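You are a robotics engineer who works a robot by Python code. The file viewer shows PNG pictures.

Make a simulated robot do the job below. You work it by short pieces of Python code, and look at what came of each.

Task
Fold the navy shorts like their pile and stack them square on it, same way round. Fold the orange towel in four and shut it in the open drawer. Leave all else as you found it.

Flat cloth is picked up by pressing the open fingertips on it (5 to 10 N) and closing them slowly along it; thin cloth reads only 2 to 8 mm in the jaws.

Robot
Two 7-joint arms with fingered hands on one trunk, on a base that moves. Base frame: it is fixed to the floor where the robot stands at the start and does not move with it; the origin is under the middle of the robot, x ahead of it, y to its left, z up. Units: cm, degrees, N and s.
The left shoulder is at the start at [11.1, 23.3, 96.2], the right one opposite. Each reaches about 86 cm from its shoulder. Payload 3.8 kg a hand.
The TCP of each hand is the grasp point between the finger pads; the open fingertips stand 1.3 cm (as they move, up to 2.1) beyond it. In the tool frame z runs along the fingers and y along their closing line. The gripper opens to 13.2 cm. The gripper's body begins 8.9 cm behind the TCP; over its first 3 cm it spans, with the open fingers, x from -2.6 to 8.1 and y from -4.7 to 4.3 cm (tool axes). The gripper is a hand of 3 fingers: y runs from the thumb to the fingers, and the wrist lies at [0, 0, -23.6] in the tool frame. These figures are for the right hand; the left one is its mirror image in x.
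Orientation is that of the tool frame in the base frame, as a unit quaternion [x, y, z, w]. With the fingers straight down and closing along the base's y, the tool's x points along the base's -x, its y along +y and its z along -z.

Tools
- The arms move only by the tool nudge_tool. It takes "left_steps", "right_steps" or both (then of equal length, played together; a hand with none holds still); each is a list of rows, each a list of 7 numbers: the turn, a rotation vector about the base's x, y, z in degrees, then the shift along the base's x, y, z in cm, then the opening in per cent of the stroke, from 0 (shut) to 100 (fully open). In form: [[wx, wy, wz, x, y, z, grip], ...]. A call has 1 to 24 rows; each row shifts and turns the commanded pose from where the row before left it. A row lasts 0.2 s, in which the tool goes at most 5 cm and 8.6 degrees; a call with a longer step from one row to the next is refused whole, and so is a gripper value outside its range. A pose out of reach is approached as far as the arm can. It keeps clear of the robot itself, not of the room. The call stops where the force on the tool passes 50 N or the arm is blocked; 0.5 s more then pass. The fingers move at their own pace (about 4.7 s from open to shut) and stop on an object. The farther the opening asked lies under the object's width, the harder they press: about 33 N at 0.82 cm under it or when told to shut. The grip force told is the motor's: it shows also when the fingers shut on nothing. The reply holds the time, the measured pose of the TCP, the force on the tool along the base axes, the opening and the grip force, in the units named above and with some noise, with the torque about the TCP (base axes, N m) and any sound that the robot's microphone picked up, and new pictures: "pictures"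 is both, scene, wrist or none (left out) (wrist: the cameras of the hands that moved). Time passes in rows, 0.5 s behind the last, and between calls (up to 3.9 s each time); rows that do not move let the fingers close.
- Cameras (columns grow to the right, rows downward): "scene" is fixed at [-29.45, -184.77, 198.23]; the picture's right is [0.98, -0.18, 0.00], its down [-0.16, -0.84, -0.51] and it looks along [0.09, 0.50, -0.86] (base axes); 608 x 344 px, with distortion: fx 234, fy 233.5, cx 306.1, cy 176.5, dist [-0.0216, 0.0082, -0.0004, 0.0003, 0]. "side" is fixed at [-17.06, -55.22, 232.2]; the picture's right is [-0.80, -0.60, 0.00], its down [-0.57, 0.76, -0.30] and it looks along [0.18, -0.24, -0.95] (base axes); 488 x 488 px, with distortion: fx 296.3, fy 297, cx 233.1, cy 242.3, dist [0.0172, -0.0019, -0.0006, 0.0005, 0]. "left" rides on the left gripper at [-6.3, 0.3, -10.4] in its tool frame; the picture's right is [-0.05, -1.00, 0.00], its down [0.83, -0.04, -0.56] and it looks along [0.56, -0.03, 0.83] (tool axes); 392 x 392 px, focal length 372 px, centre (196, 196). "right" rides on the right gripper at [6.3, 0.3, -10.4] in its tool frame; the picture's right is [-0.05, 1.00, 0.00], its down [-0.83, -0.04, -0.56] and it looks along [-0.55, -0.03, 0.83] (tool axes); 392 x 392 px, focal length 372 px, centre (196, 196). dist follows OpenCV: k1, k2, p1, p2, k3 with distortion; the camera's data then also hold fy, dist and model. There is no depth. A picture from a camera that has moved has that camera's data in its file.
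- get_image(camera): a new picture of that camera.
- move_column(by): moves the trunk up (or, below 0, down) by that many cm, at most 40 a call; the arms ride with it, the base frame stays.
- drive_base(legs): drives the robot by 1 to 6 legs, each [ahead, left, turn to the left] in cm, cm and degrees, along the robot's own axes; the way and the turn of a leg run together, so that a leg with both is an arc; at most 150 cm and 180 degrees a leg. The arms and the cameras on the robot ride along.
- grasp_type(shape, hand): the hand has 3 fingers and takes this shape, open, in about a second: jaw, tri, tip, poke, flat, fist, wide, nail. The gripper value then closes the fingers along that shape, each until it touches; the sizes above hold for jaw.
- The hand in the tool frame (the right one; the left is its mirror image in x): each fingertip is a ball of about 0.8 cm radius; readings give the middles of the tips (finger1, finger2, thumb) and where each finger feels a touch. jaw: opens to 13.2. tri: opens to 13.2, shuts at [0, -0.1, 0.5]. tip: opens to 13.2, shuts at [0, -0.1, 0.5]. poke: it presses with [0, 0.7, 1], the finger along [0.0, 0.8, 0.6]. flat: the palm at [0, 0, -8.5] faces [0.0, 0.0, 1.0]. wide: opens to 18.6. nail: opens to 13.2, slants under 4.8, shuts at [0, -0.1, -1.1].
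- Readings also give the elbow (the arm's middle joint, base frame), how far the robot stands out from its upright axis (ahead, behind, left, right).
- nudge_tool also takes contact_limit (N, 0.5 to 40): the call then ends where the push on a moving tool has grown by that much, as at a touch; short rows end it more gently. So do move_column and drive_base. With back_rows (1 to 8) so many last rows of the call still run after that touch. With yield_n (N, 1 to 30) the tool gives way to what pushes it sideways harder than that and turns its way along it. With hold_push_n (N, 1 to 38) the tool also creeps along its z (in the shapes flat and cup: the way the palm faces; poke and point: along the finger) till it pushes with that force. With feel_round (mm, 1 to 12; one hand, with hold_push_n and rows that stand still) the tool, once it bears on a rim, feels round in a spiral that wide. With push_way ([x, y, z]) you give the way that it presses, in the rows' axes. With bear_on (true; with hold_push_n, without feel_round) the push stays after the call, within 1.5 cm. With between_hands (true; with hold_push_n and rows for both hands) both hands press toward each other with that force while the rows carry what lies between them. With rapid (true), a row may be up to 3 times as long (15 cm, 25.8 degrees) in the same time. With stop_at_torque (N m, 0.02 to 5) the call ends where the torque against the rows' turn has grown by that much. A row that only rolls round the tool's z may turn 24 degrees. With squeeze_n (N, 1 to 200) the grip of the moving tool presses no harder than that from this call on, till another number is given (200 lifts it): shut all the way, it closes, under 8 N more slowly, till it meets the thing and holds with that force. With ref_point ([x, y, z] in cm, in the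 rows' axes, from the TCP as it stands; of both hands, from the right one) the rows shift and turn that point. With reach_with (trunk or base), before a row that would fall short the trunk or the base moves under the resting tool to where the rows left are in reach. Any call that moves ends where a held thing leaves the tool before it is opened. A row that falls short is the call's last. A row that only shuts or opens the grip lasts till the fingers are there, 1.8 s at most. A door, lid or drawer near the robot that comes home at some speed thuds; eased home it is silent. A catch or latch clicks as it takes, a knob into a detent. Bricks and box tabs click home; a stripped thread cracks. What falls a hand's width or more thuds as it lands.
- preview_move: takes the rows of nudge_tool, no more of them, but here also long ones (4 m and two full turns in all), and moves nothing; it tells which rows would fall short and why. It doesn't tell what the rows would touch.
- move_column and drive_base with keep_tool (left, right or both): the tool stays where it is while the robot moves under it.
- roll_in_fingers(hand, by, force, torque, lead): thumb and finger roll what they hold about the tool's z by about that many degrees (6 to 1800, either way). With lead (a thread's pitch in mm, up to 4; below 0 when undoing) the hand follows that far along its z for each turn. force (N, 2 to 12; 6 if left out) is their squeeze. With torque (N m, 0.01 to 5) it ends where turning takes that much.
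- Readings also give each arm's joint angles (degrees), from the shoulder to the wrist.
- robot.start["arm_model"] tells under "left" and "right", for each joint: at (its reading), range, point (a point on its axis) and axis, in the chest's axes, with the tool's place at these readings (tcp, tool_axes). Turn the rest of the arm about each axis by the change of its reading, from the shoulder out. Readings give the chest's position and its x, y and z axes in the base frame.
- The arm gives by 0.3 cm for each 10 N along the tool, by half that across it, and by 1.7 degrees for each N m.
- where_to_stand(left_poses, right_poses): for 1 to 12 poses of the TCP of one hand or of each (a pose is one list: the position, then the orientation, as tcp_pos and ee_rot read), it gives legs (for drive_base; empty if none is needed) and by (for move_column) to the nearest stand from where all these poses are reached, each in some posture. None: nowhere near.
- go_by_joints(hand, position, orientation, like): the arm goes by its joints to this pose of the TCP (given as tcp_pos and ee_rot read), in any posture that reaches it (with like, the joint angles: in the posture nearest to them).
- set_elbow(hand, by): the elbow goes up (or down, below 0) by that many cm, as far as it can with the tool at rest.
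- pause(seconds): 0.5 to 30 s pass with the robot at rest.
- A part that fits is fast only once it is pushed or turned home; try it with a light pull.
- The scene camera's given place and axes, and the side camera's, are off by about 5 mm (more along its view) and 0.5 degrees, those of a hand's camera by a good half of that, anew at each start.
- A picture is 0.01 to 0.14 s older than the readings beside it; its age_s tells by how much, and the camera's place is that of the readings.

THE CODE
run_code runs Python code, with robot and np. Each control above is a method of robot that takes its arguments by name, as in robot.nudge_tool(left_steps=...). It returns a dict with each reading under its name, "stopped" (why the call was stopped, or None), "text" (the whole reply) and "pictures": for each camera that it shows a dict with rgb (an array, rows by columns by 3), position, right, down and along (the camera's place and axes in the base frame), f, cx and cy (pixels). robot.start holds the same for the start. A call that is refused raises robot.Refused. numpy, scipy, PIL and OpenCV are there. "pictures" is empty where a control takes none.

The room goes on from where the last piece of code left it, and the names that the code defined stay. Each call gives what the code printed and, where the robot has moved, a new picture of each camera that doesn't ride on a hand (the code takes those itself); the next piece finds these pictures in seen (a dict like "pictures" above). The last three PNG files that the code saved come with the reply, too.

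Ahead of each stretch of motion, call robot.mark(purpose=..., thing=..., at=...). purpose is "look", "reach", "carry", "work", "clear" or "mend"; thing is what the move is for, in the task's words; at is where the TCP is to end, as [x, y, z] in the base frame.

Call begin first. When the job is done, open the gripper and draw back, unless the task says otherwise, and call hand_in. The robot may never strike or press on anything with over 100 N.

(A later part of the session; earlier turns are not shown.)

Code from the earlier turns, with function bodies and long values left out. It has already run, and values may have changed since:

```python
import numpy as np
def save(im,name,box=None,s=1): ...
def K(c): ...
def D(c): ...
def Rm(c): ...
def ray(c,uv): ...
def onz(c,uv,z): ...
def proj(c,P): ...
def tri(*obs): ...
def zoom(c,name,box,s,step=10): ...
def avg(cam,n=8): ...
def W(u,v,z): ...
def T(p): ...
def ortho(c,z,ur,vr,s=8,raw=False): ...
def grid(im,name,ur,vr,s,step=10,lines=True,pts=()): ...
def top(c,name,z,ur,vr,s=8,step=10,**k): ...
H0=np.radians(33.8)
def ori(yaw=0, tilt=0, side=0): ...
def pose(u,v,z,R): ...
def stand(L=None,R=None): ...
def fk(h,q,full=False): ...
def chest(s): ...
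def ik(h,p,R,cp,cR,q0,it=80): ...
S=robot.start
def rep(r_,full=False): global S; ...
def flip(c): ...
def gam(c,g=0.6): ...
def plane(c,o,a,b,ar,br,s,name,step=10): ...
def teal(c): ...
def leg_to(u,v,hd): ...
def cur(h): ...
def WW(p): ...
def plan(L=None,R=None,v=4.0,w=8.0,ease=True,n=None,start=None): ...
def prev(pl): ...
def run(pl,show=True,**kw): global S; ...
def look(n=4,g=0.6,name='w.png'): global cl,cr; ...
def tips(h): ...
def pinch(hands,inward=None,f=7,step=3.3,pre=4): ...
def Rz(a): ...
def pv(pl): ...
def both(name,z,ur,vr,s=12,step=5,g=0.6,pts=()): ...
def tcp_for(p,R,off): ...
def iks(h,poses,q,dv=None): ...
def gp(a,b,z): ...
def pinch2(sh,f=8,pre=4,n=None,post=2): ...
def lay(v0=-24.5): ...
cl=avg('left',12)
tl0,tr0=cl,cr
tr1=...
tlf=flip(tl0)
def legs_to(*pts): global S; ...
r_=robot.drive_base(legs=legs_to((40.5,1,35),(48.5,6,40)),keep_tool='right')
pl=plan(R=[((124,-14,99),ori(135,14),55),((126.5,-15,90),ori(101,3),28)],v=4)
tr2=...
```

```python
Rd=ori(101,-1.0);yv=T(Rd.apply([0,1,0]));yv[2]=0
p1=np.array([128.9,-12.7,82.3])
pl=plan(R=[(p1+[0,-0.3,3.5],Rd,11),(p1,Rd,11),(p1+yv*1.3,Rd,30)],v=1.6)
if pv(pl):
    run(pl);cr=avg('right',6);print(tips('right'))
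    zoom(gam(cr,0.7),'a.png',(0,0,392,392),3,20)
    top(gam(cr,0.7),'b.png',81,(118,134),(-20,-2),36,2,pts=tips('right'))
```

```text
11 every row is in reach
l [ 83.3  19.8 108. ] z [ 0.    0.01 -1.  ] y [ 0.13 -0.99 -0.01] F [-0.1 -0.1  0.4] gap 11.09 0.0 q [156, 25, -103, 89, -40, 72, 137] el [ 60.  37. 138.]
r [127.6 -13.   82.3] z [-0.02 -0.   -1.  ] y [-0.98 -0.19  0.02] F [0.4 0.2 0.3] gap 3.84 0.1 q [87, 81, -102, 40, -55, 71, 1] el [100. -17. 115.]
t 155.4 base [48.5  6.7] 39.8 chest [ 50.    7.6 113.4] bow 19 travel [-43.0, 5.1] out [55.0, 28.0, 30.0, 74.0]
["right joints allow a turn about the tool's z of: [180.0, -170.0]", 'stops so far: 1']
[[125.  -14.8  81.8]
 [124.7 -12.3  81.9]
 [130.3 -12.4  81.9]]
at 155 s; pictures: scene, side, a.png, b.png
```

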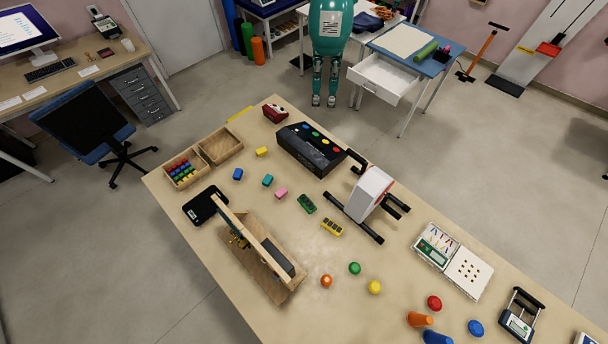

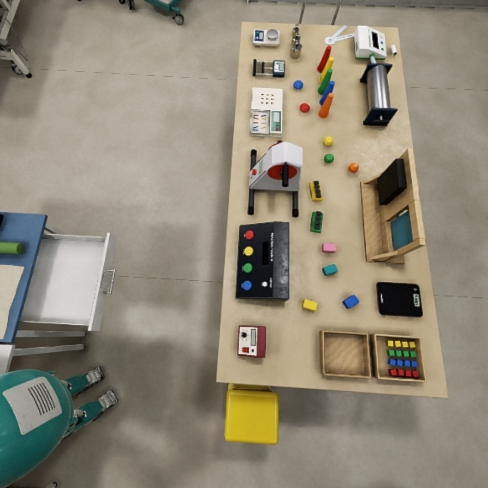

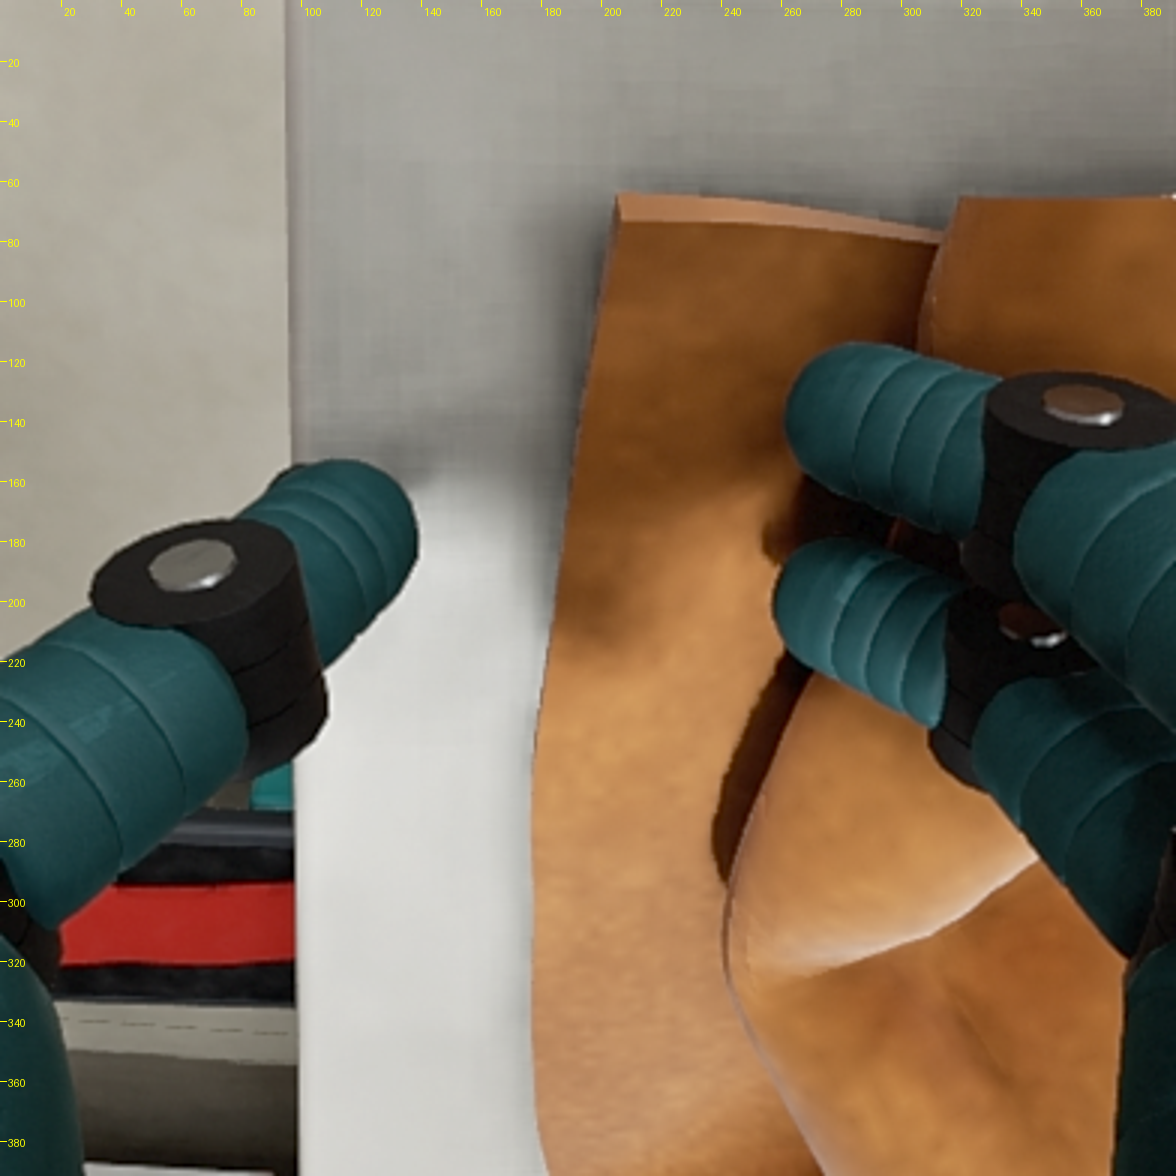

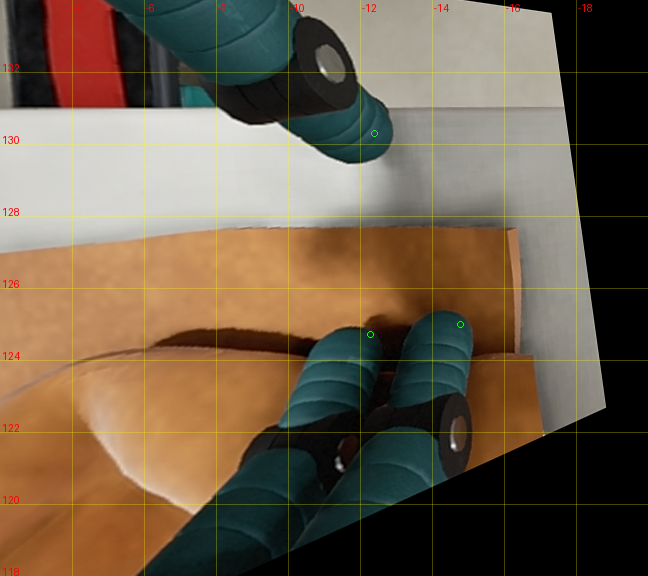

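```python
Rd=ori(95,-2.0);yv=T(Rd.apply([0,1,0]));yv[2]=0
run(plan(R=[((127.3,-13.2,81.7),Rd,30)],v=0.5,w=3),show=False)
robot.mark(purpose='work',thing='orange towel',at=list(W(121,-17,88)))
pinch2({'right':yv*1.6},f=7,pre=3)
cr=avg('right',4);print(tips('right'))
zoom(gam(cr,0.7),'a.png',(0,0,392,392),3,20)
```

```text
l [ 83.3  19.8 108. ] z [ 0.    0.01 -1.  ] y [ 0.13 -0.99 -0.  ] F [ 0.1 -0.2  0.2] gap 11.09 0.0 q [156, 25, -103, 89, -40, 72, 137] el [ 60.  37. 138.]
r [125.7 -13.3  81.7] z [-0.03  0.   -1.  ] y [-1.   -0.09  0.03] F [0.2 0.2 4.4] gap 0.0 32.8 q [87, 85, -103, 49, -56, 68, 10] el [ 99. -19. 116.]
t 159.7 base [48.5  6.7] 39.8 chest [ 50.    7.7 113.4] bow 19 travel [-43.0, 5.1] out [52.0, 28.0, 30.0, 72.0]
["right joints allow a turn about the tool's z of: [170.0, -180.0]", 'stops so far: 1']
[[1.21, 0.5, 0.42], [-1.21, 0.97, 0.46], [0.0, -0.63, 0.39]]
[[125.3 -14.6  81.2]
 [124.6 -12.2  81.2]
 [126.3 -13.3  81.2]]
at 160 s; pictures: scene, side, a.png
```

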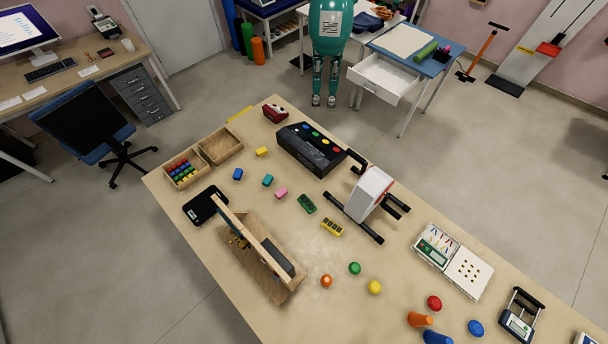

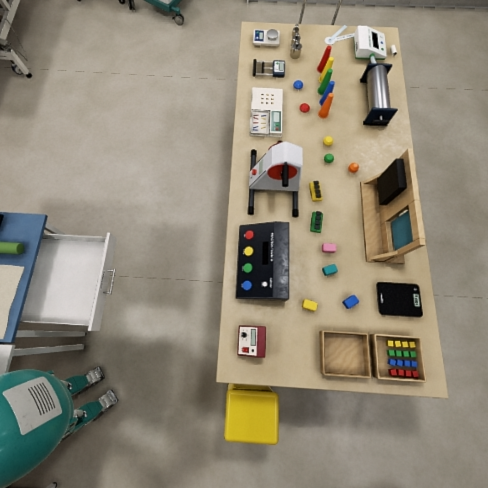

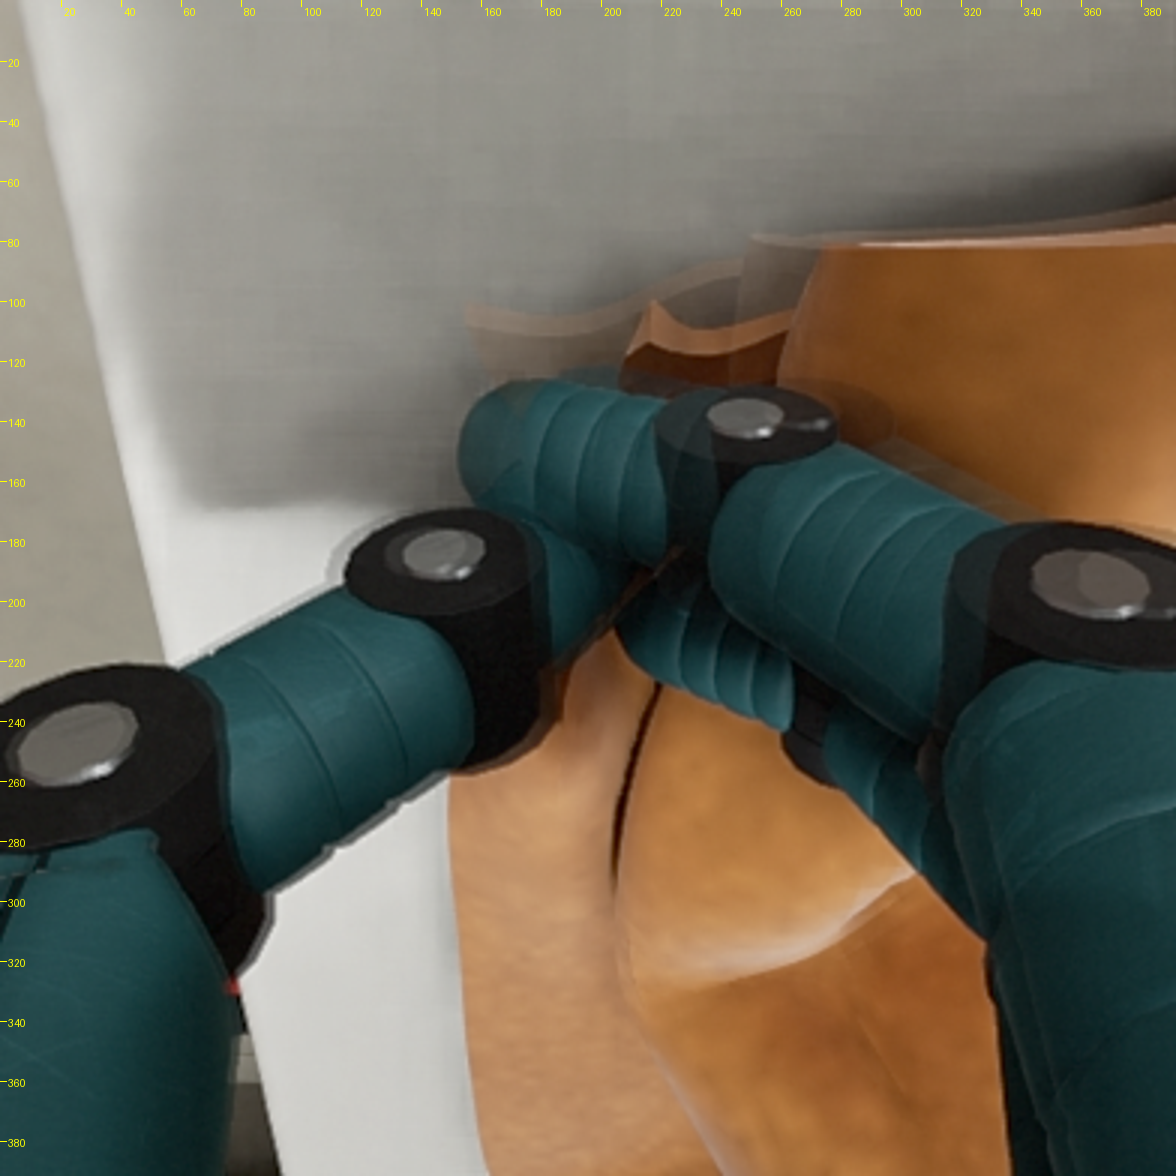

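```python
c0=avg('right',2)
p0,R0=cur('right')
run(plan(R=[(p0+[0.3,0,3.2],None,0)],v=1.2));print(S['right_fingertips'])
cr=avg('right',1);cr=avg('right',2)
save(np.hstack([gam(c0,0.7)['rgb'],gam(cr,0.7)['rgb']]),'a.png',None,2)
```

```text
l [ 83.3  19.8 108. ] z [ 0.    0.01 -1.  ] y [ 0.13 -0.99 -0.  ] F [ 0.2 -0.   0.6] gap 11.09 0.1 q [156, 25, -103, 89, -40, 72, 137] el [ 60.  37. 138.]
r [126.1 -13.3  84.6] z [-0.03  0.   -1.  ] y [-1.   -0.09  0.03] F [0.2 0.1 0. ] gap 0.0 32.8 q [90, 86, -102, 49, -58, 72, 11] el [ 99. -19. 117.]
t 161.4 base [48.5  6.7] 39.8 chest [ 50.    7.7 113.4] bow 19 travel [-43.0, 5.1] out [52.0, 28.0, 30.0, 72.0]
["right joints allow a turn about the tool's z of: [160.0, -180.0]", 'stops so far: 1']
[[1.23, -0.64, -0.01], [-1.21, 0.97, 0.46], [-0.02, -0.09, 0.22]]
at 161 s; pictures: scene, side, a.png
```

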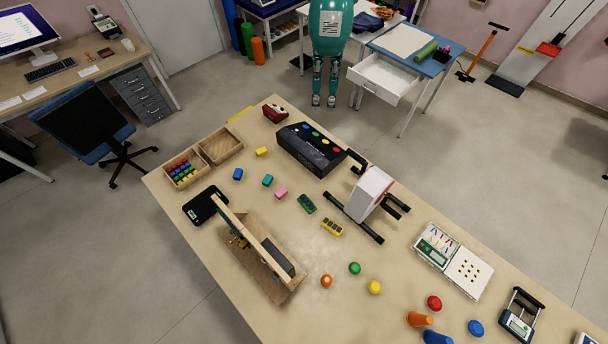

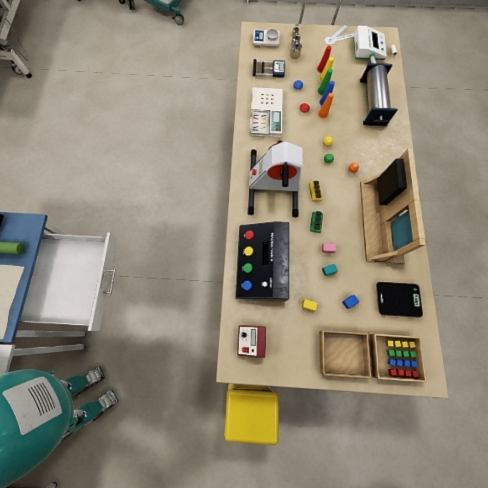

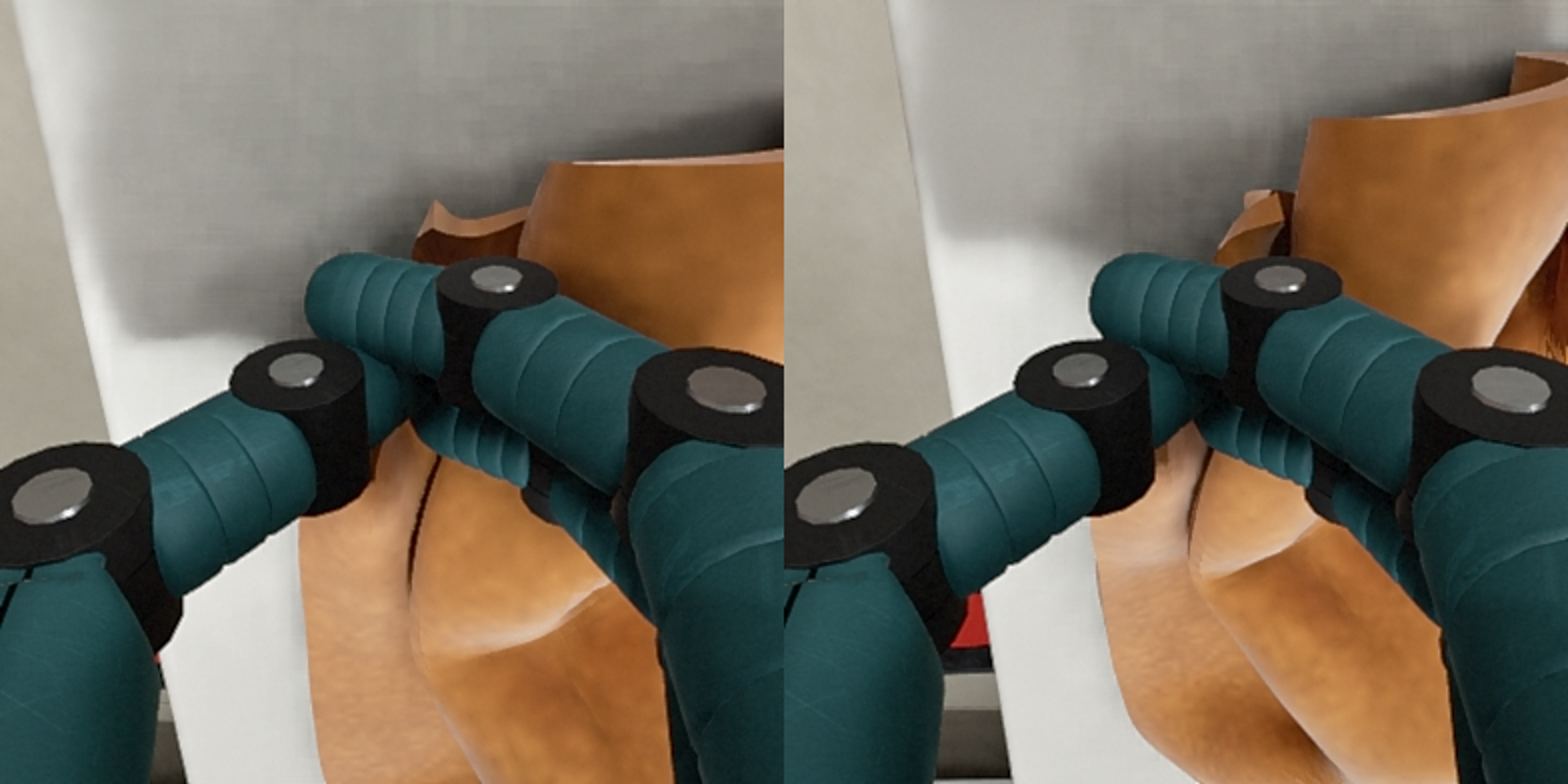

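```python
pl=plan(R=[((125,-13.3,88.5),ori(93,18),0),((122,-13.3,90.5),ori(90,48),0)],v=2,w=7)
if pv(pl):
    r_=run(pl);print(S['right_fingertips'])
    c0=avg('right',1);c0=avg('right',2)
    save(gam(c0,0.7)['rgb'],'a.png',None,2)
```

```text
9 every row is in reach
l [ 83.3  19.8 108. ] z [ 0.    0.01 -1.  ] y [ 0.13 -0.99 -0.01] F [ 0.2 -0.1  0.4] gap 11.09 0.0 q [156, 25, -103, 89, -40, 72, 137] el [ 60.  37. 138.]
r [121.9 -13.3  90.5] z [ 0.74  0.   -0.67] y [-0.67 -0.   -0.74] F [ 0.5 -0.2 -0.5] gap 0.0 33.4 q [93, 119, -106, 118, -148, 43, 99] el [ 88. -32. 123.]
t 163.6 base [48.5  6.7] 39.8 chest [ 50.    7.6 113.4] bow 19 travel [-43.0, 5.1] out [46.0, 28.0, 30.0, 64.0]
["right joints allow a turn about the tool's z of: [90.0, -280.0]", 'stops so far: 1']
[[1.23, -0.64, -0.01], [-1.21, 0.97, 0.46], [-0.02, -0.09, 0.22]]
at 164 s; pictures: scene, side, a.png
```

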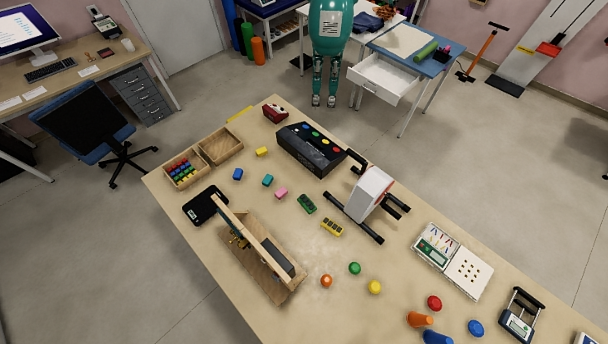

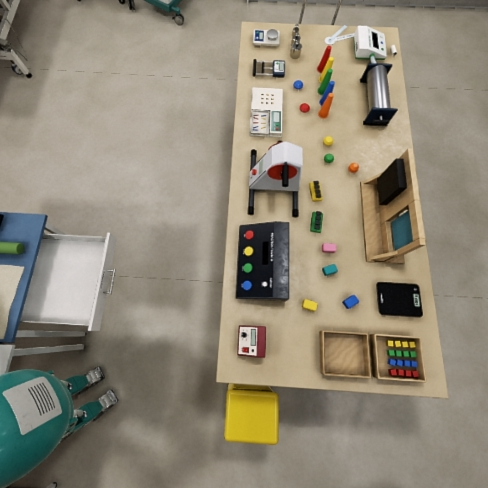

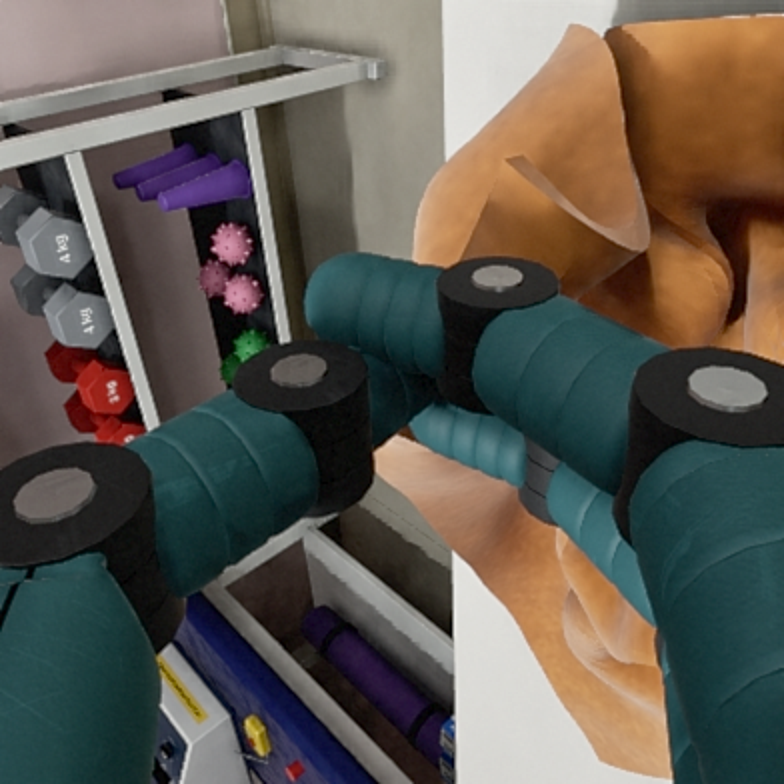

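```python
robot.mark(purpose='reach',thing='orange towel',at=list(W(118.5,7,81.6)))
r_=robot.drive_base(legs=legs_to((48.5,6.5,-17)),keep_tool='both');rep(r_)
pl=plan(L=[((108,12,100),ori(170,12),55),((116.5,8,90),ori(165,8),36)],v=4)
if not r_['stopped'] and pv(pl):
    run(pl);look(g=0.75)
    top(gam(cl,0.75),'b.png',80.5,(108,132),(-6,18),32,2,pts=tips('left'))
```

```text
l [ 83.5  19.5 108. ] z [ 0.01  0.   -1.  ] y [ 0.12 -0.99 -0.  ] F [-0.3 -0.3  0.1] gap 11.09 0.0 q [170, 72, -126, 128, -48, 71, 167] el [ 71.  46. 139.]
r [121.8 -13.8  90.5] z [ 0.74 -0.01 -0.67] y [-0.67  0.01 -0.74] F [-0.7 -0.5 -0.8] gap 0.0 33.3 q [108, 47, -99, 77, -128, 43, 76] el [ 82. -31. 117.]
t 170.6 base [48.7  6.2] -5.1 chest [ 50.5   6.  113.4] bow 19 travel [-43.0, 5.2] out [76.0, 28.0, 49.0, 42.0]
['stops so far: 1', 'cut short: leg 1']
12 every row is in reach
l [116.5   8.   90. ] z [ 0.13 -0.   -0.99] y [-0.26 -0.97 -0.03] F [-0.2 -0.2 -0.1] gap 4.58 0.1 q [118, 27, -110, 42, -62, 70, 115] el [ 89.  24. 119.]
r [121.8 -13.8  90.5] z [ 0.74 -0.01 -0.67] y [-0.67  0.01 -0.74] F [-0.6 -0.4 -0.7] gap 0.0 33.2 q [108, 48, -99, 77, -128, 43, 76] el [ 82. -31. 117.]
t 173.7 base [48.7  6.2] -5.0 chest [ 50.5   6.  113.3] bow 19 travel [-43.0, 5.2] out [76.0, 28.0, 30.0, 42.0]
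["left joints allow a turn about the tool's z of: [290.0, -60.0]", 'stops so far: 1']
at 174 s; pictures: scene, side, w.png, b.png
```

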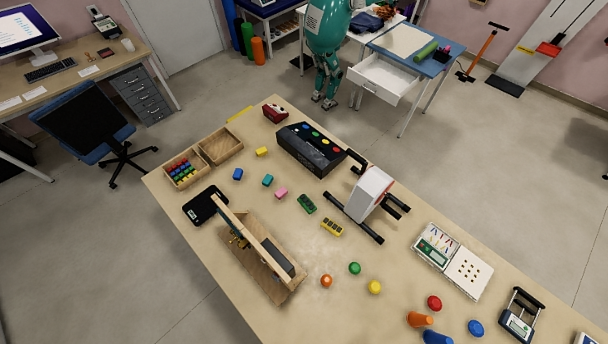

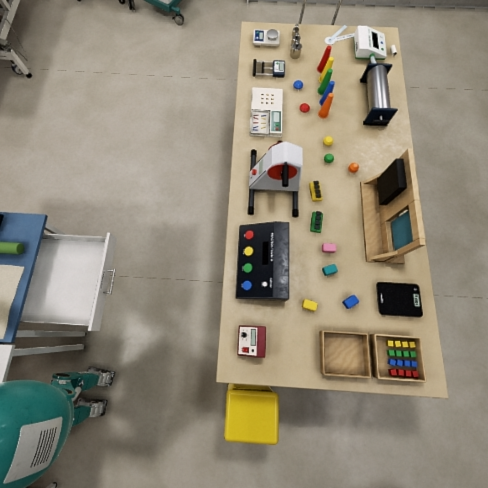

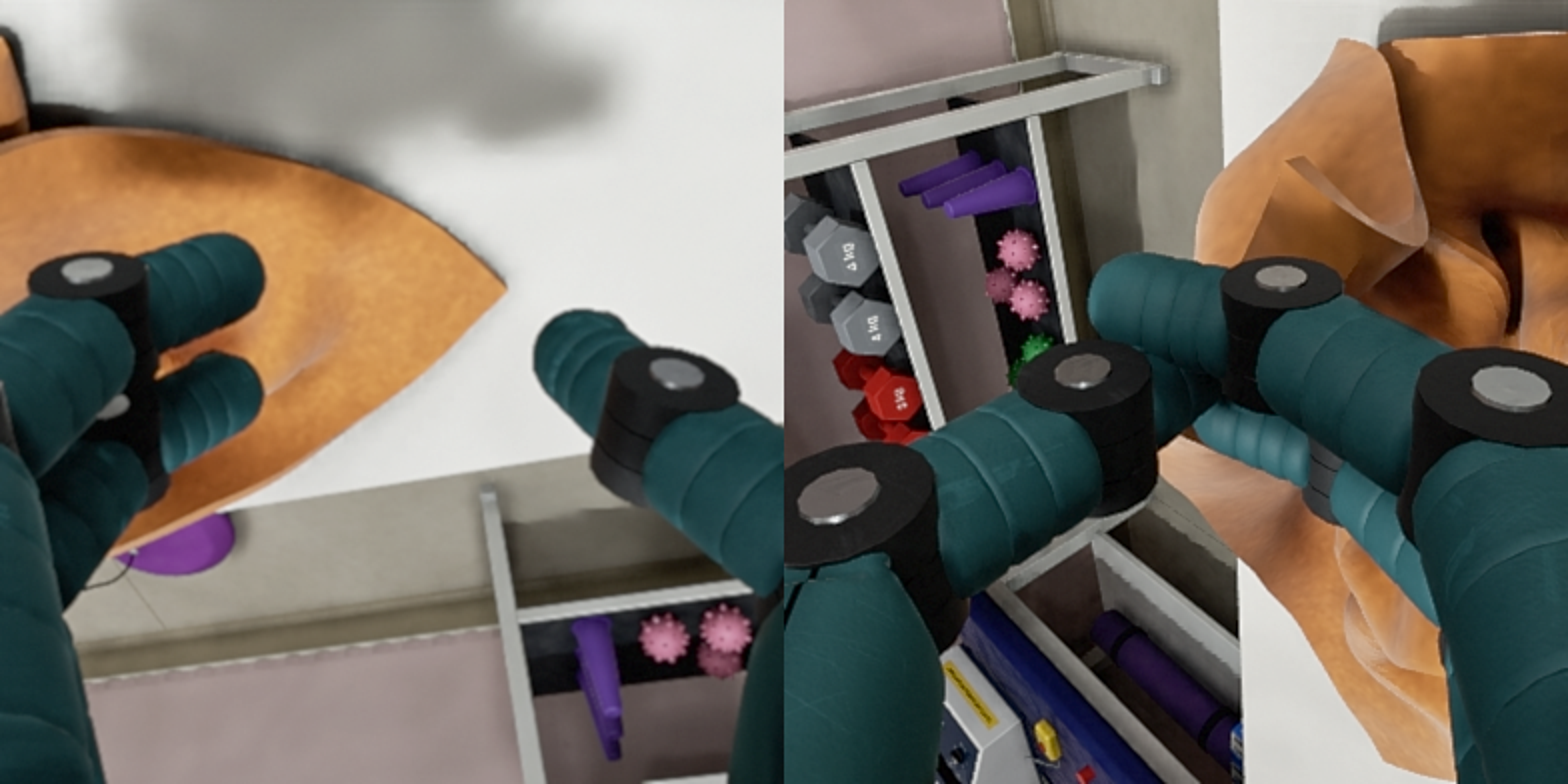

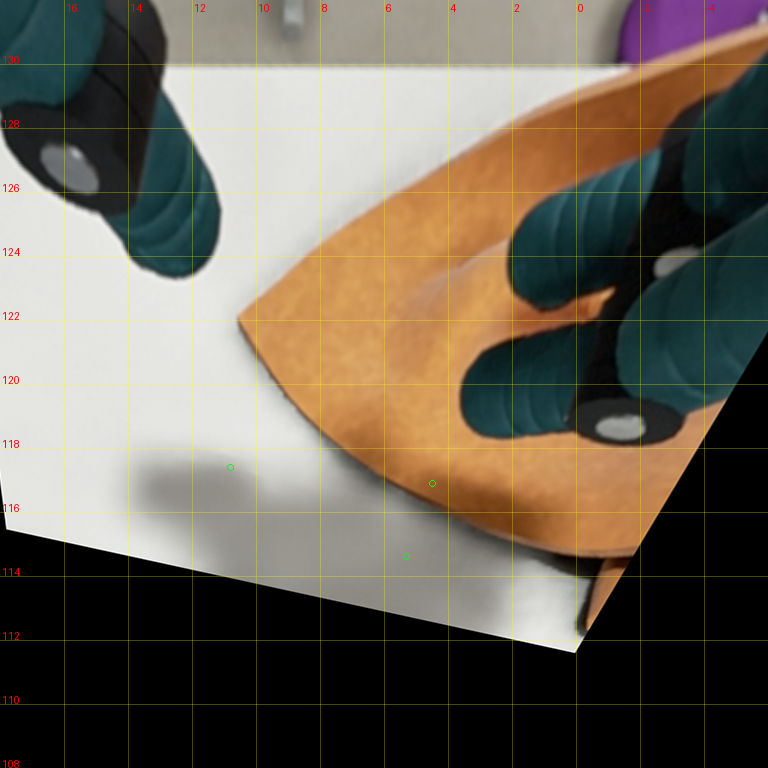

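```python
p,res=tri((cl,(253.5,144)),(cr,(300,378)));print(T(p),res)
r_=robot.drive_base(legs=legs_to((48.8,6.3,-19)),keep_tool='both');rep(r_)
RA=Rz(-27)*ori(180,7,-1.0)
pl=plan(L=[((120.5,6.6,86.5),RA,30),((121.3,6.4,84),RA,30)],v=2.5)
pv(plan(L=[((120.5,6.6,86.5),RA,30),((121.5,6.4,81.3),RA,30)],v=2.5))
if not r_['stopped'] and pv(pl):
    run(pl);look(g=0.75)
    top(gam(cl,0.75),'b.png',80.4,(110,130),(-4,16),36,2,pts=tips('left'));print(tips('left'))
```

```text
[122.30434654  10.66521528  80.1       ] [0.02 0.02]
l [116.5   8.   90. ] z [ 0.14 -0.   -0.99] y [-0.26 -0.97 -0.04] F [-0.6 -0.6  0.5] gap 4.76 0.0 q [122, 53, -118, 71, -65, 61, 129] el [ 93.  28. 124.]
r [121.7 -13.8  90.6] z [ 0.74 -0.01 -0.67] y [-0.67  0.01 -0.74] F [-1.1 -0.5 -0.8] gap 0.0 33.4 q [109, 24, -95, 54, -117, 38, 57] el [ 78. -26. 114.]
t 176.2 base [48.4  6.4] -19.2 chest [ 50.5   5.6 113.4] bow 19 travel [-43.0, 5.1] out [77.0, 28.0, 43.0, 30.0]
['stops so far: 1']
6 every row is in reach
5 every row is in reach
l [121.3   6.4  84. ] z [ 0.1  -0.07 -0.99] y [-0.46 -0.89  0.02] F [-0.5 -0.   0.2] gap 3.89 0.2 q [108, 42, -110, 43, -60, 64, 100] el [ 95.  23. 116.]
r [121.7 -13.8  90.6] z [ 0.74 -0.01 -0.67] y [-0.67  0.01 -0.74] F [-1.2 -0.4 -0.8] gap 0.0 32.8 q [109, 24, -95, 54, -117, 38, 58] el [ 78. -26. 114.]
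t 177.6 base [48.4  6.4] -19.2 chest [ 50.5   5.6 113.4] bow 19 travel [-43.0, 5.1] out [77.0, 28.0, 39.0, 30.0]
["left joints allow a turn about the tool's z of: [270.0, -80.0]", 'stops so far: 1']
[[119.1   4.4  83.2]
 [121.2   3.4  83.6]
 [122.7   8.9  83.5]]
at 178 s; pictures: scene, side, w.png, b.png
```

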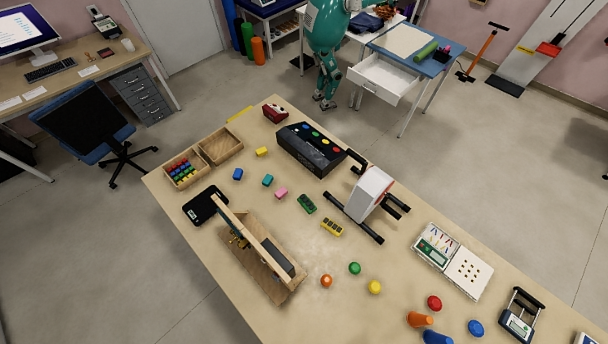

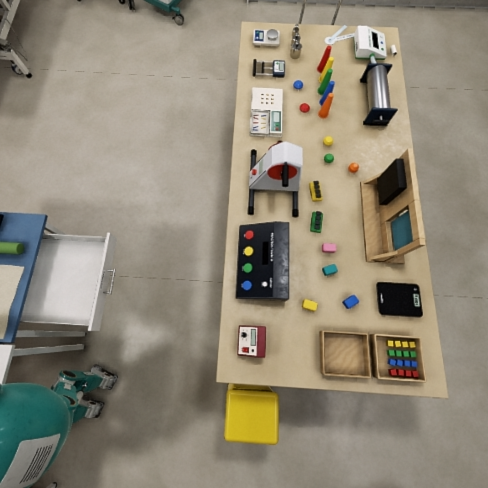

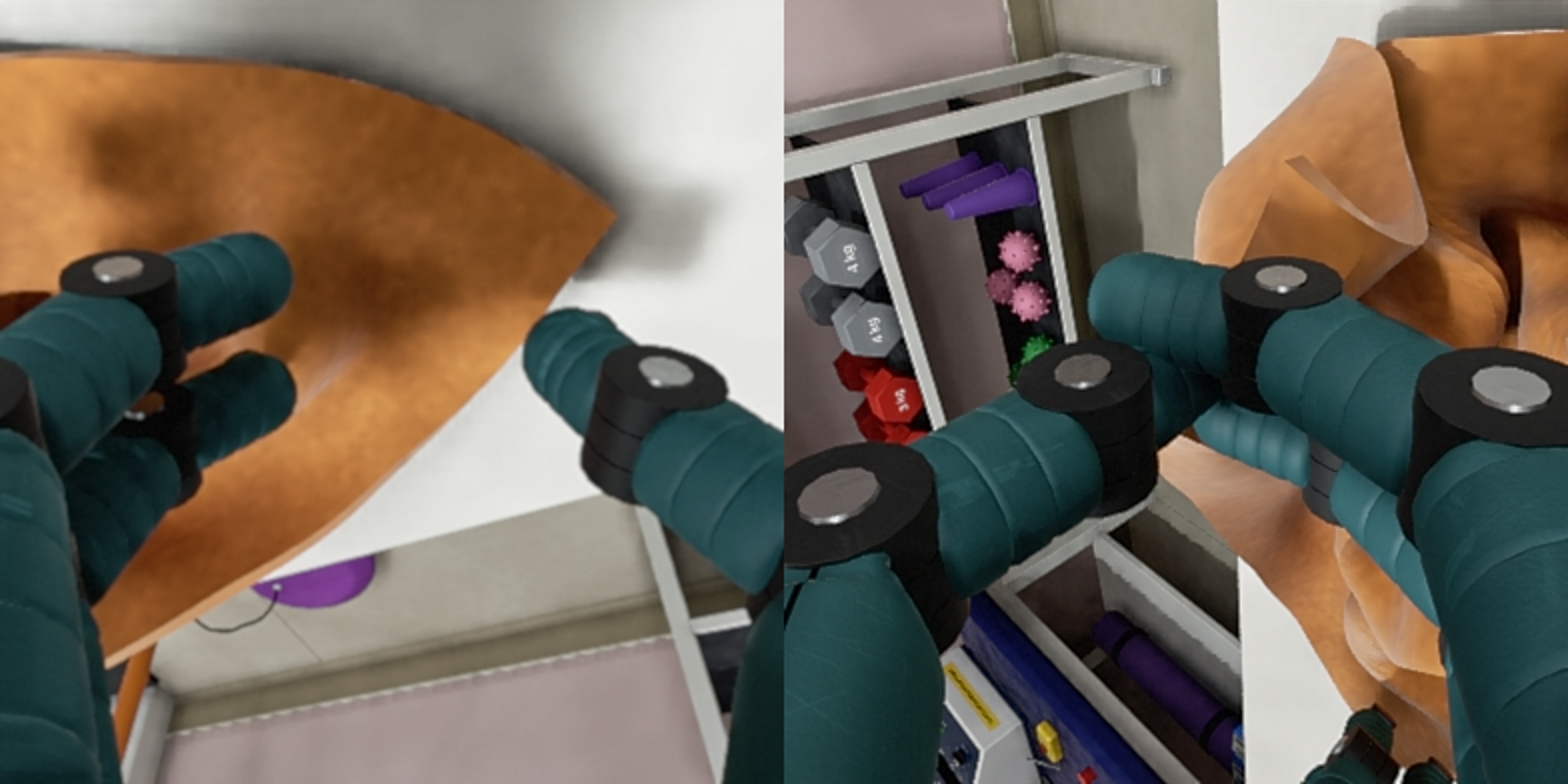

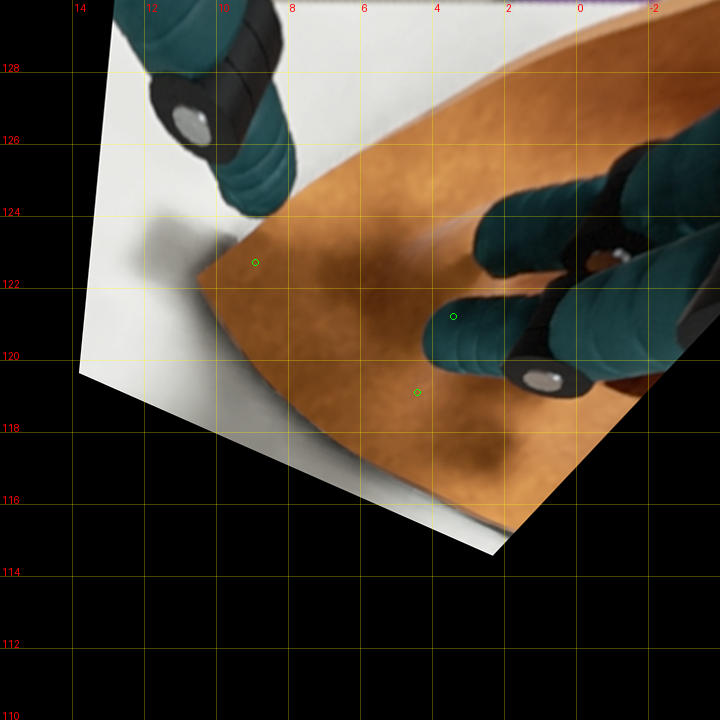

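```python
RA=Rz(-27)*ori(180,3,-1.0)
pl=plan(L=[((121.2,6.3,81.8),RA,30)],v=1.2)
if pv(pl):
    run(pl,show=False)
    robot.mark(purpose='work',thing='orange towel',at=list(W(110,18,135)))
    yv=T(RA.apply([0,1,0]));yv[2]=0
    pinch2({'left':yv*1.2},f=7,pre=4,post=3)
    look(n=1,g=0.75);look(n=2,g=0.75)
```

```text
4 every row is in reach
l [120.7   5.2  81.4] z [ 0.04 -0.04 -1.  ] y [-0.45 -0.89  0.02] F [ 0.2 -0.1  5. ] gap 0.0 33.0 q [104, 33, -108, 30, -58, 70, 96] el [ 94.  20. 112.]
r [121.7 -13.8  90.6] z [ 0.74 -0.01 -0.67] y [-0.67  0.01 -0.74] F [-1.2 -0.3 -0.8] gap 0.0 32.7 q [109, 24, -95, 54, -117, 38, 58] el [ 78. -26. 114.]
t 182.3 base [48.4  6.4] -19.2 chest [ 50.5   5.6 113.4] bow 19 travel [-43.0, 5.1] out [77.0, 28.0, 35.0, 30.0]
["left joints allow a turn about the tool's z of: [270.0, -80.0]", 'stops so far: 1']
[[-1.2, 0.37, 0.48], [1.18, 0.34, 0.59], [0.02, -1.24, 0.42]]
at 182 s; pictures: scene, side, w.png
```

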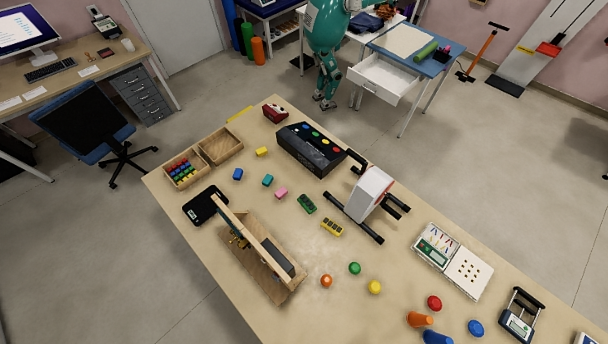

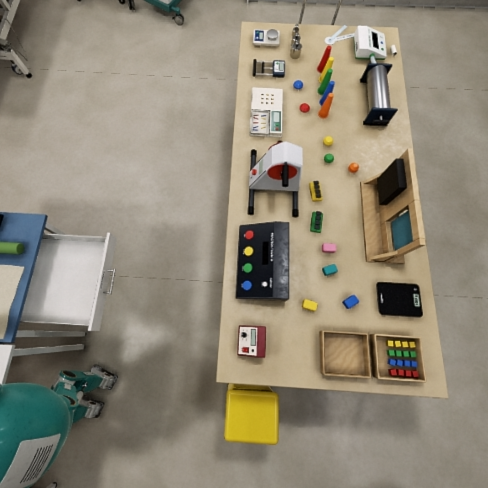

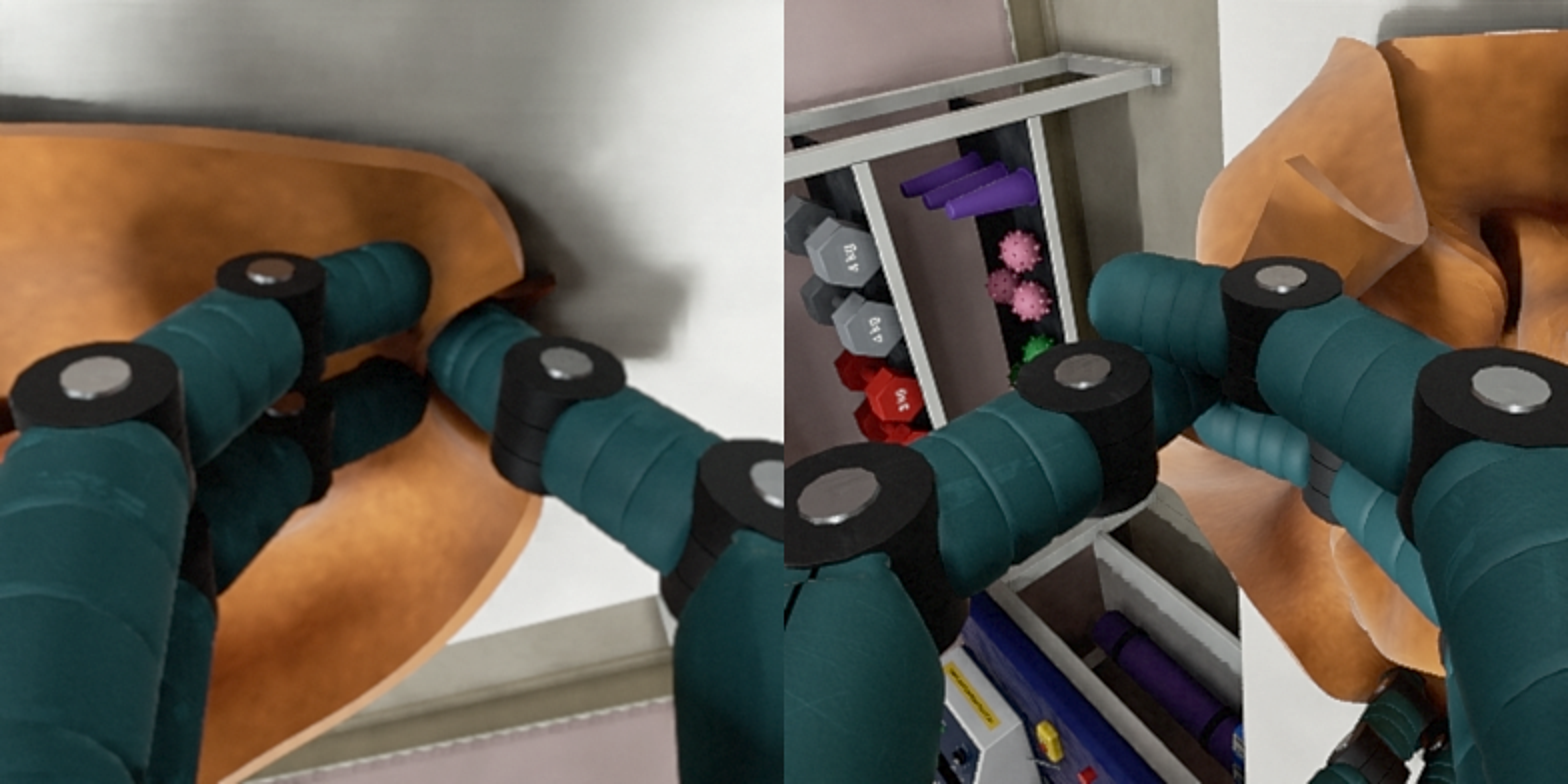

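```python
RLh=Rz(-30)*ori(90,60);RRh=Rz(-12)*ori(90,60)
pl=plan(L=[((120.5,5.5,91),ori(135,15),0),((119,5.5,108),Rz(-25)*ori(112,40),0),((117.7,5.5,125),RLh,0)],
        R=[((120,-14.5,95),ori(90,48),0),((114,-17,109),Rz(-7)*ori(90,52),0),((110.3,-17.3,125),RRh,0)],v=3)
if pv(pl):
    run(pl);look(n=1,g=0.75)
    sc2=avg('scene',4);zoom(gam(sc2,.8),'a.png',(330,0,430,50),10)
```

```text
17 every row is in reach
l [117.7   5.5 124.7] z [ 0.75 -0.44 -0.5 ] y [-0.43  0.25 -0.87] F [-0.9  0.8 -1.1] gap 0.0 33.2 q [150, 79, -111, 100, -98, 45, 50] el [ 84.  41. 134.]
r [110.3 -17.3 124.9] z [ 0.84 -0.18 -0.51] y [-0.49  0.11 -0.86] F [-0.9  0.1 -1.5] gap 0.0 32.9 q [138, 50, -87, 88, -112, 68, 71] el [ 69. -34. 133.]
t 186.3 base [48.4  6.4] -19.2 chest [ 50.5   5.6 113.4] bow 19 travel [-43.0, 5.1] out [68.0, 28.0, 53.0, 38.0]
["left joints allow a turn about the tool's z of: [220.0, -120.0]", "right joints allow a turn about the tool's z of: [140.0, -250.0]", 'stops so far: 1']
at 188 s; pictures: scene, side, w.png, a.png
```

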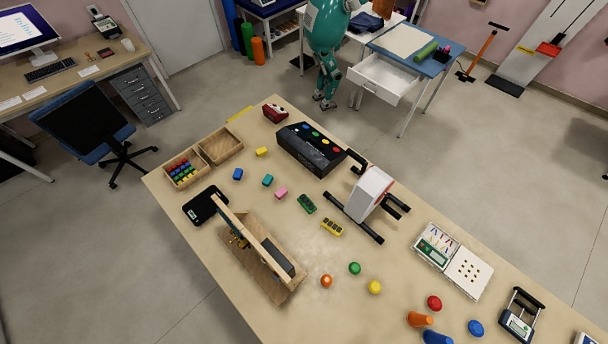

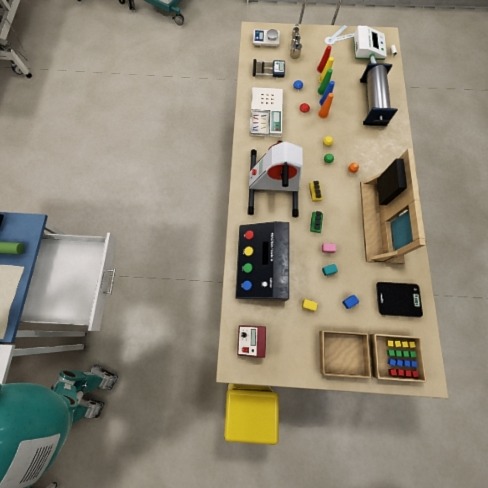

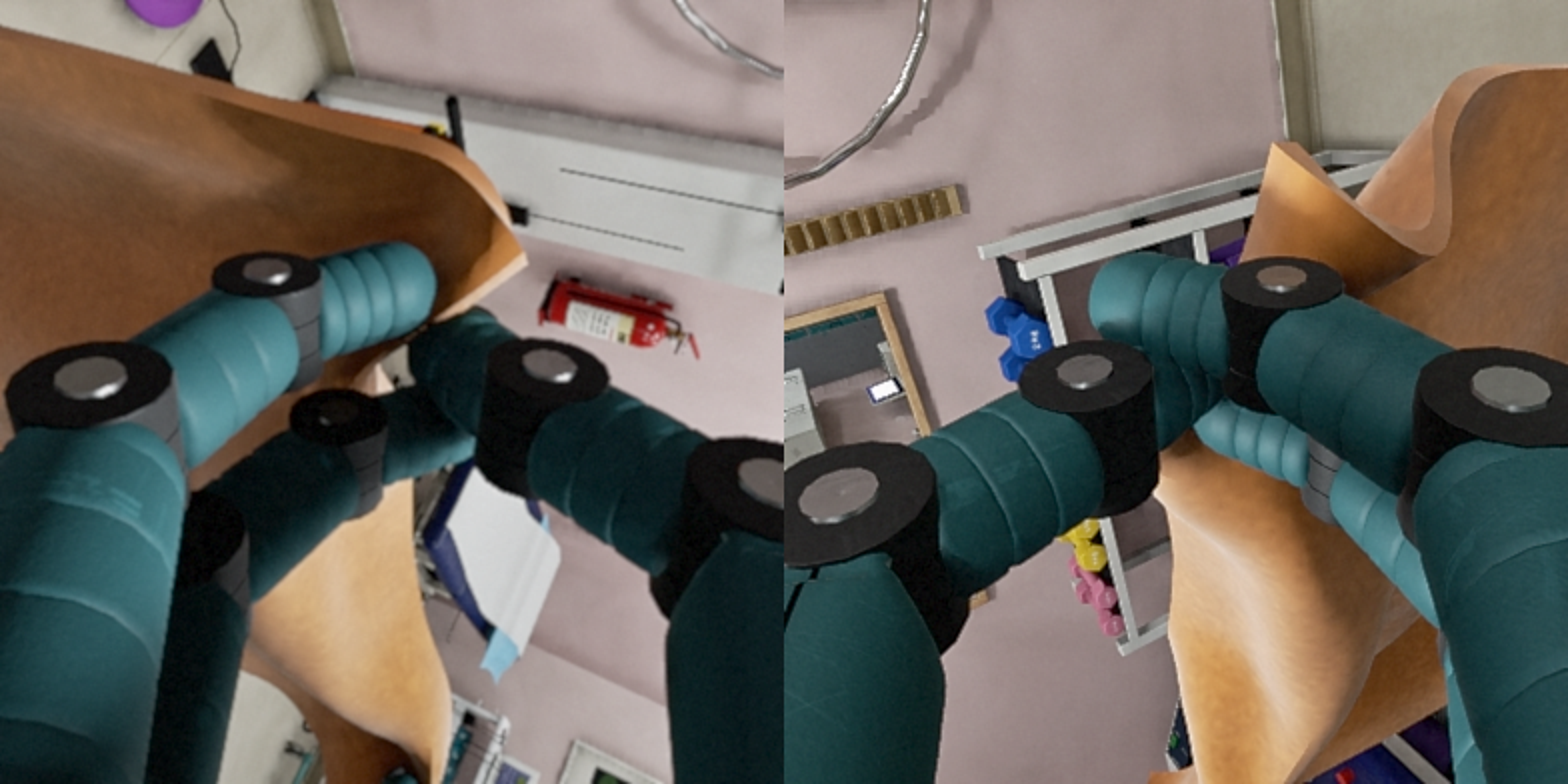

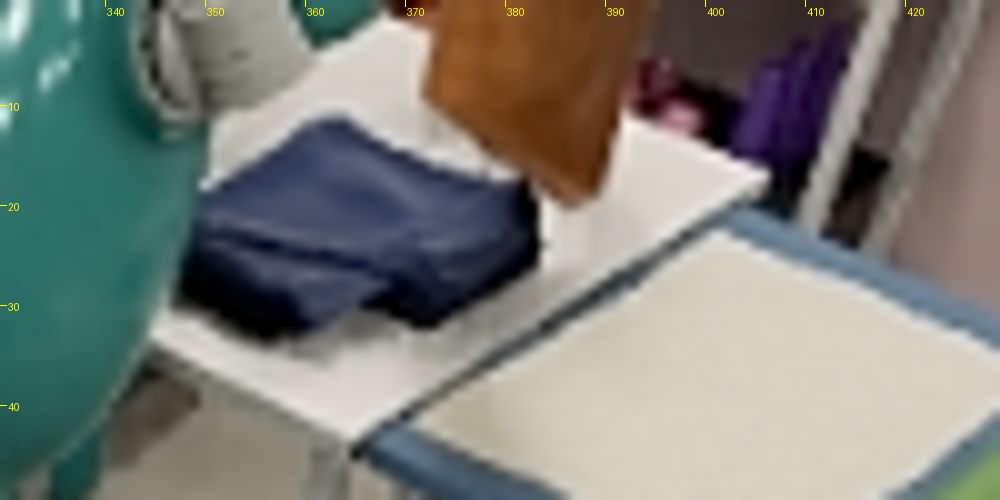

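```python
pl=plan(L=[((118,6,130),None,0)],R=[((110.3,-17.8,130),None,0)],v=2)
run(pl)
f0=[T(S[h+'_ft_force']) for h in ('left','right')]
d=cur('left')[0]-cur('right')[0];print(np.linalg.norm(d));d/=np.linalg.norm(d)
look(n=1,g=0.75)
sc2=avg('scene',2);zoom(gam(sc2,.8),'a.png',(330,0,430,50),10)
```

```text
l [118.    5.9 130. ] z [ 0.75 -0.44 -0.5 ] y [-0.43  0.25 -0.87] F [-1.4  0.8 -0.9] gap 0.0 33.0 q [151, 78, -105, 92, -91, 51, 41] el [ 84.  40. 134.]
r [110.3 -17.7 130.1] z [ 0.85 -0.18 -0.5 ] y [-0.49  0.11 -0.87] F [-0.9  0.1 -1.3] gap 0.0 32.7 q [142, 49, -84, 81, -108, 70, 63] el [ 69. -33. 134.]
t 190.4 base [48.4  6.4] -19.2 chest [ 50.5   5.6 113.4] bow 19 travel [-43.0, 5.1] out [68.0, 28.0, 52.0, 37.0]
["left joints allow a turn about the tool's z of: [210.0, -130.0]", "right joints allow a turn about the tool's z of: [110.0, -230.0]", 'stops so far: 1']
24.851378231397955
at 192 s; pictures: scene, side, w.png, a.png
```

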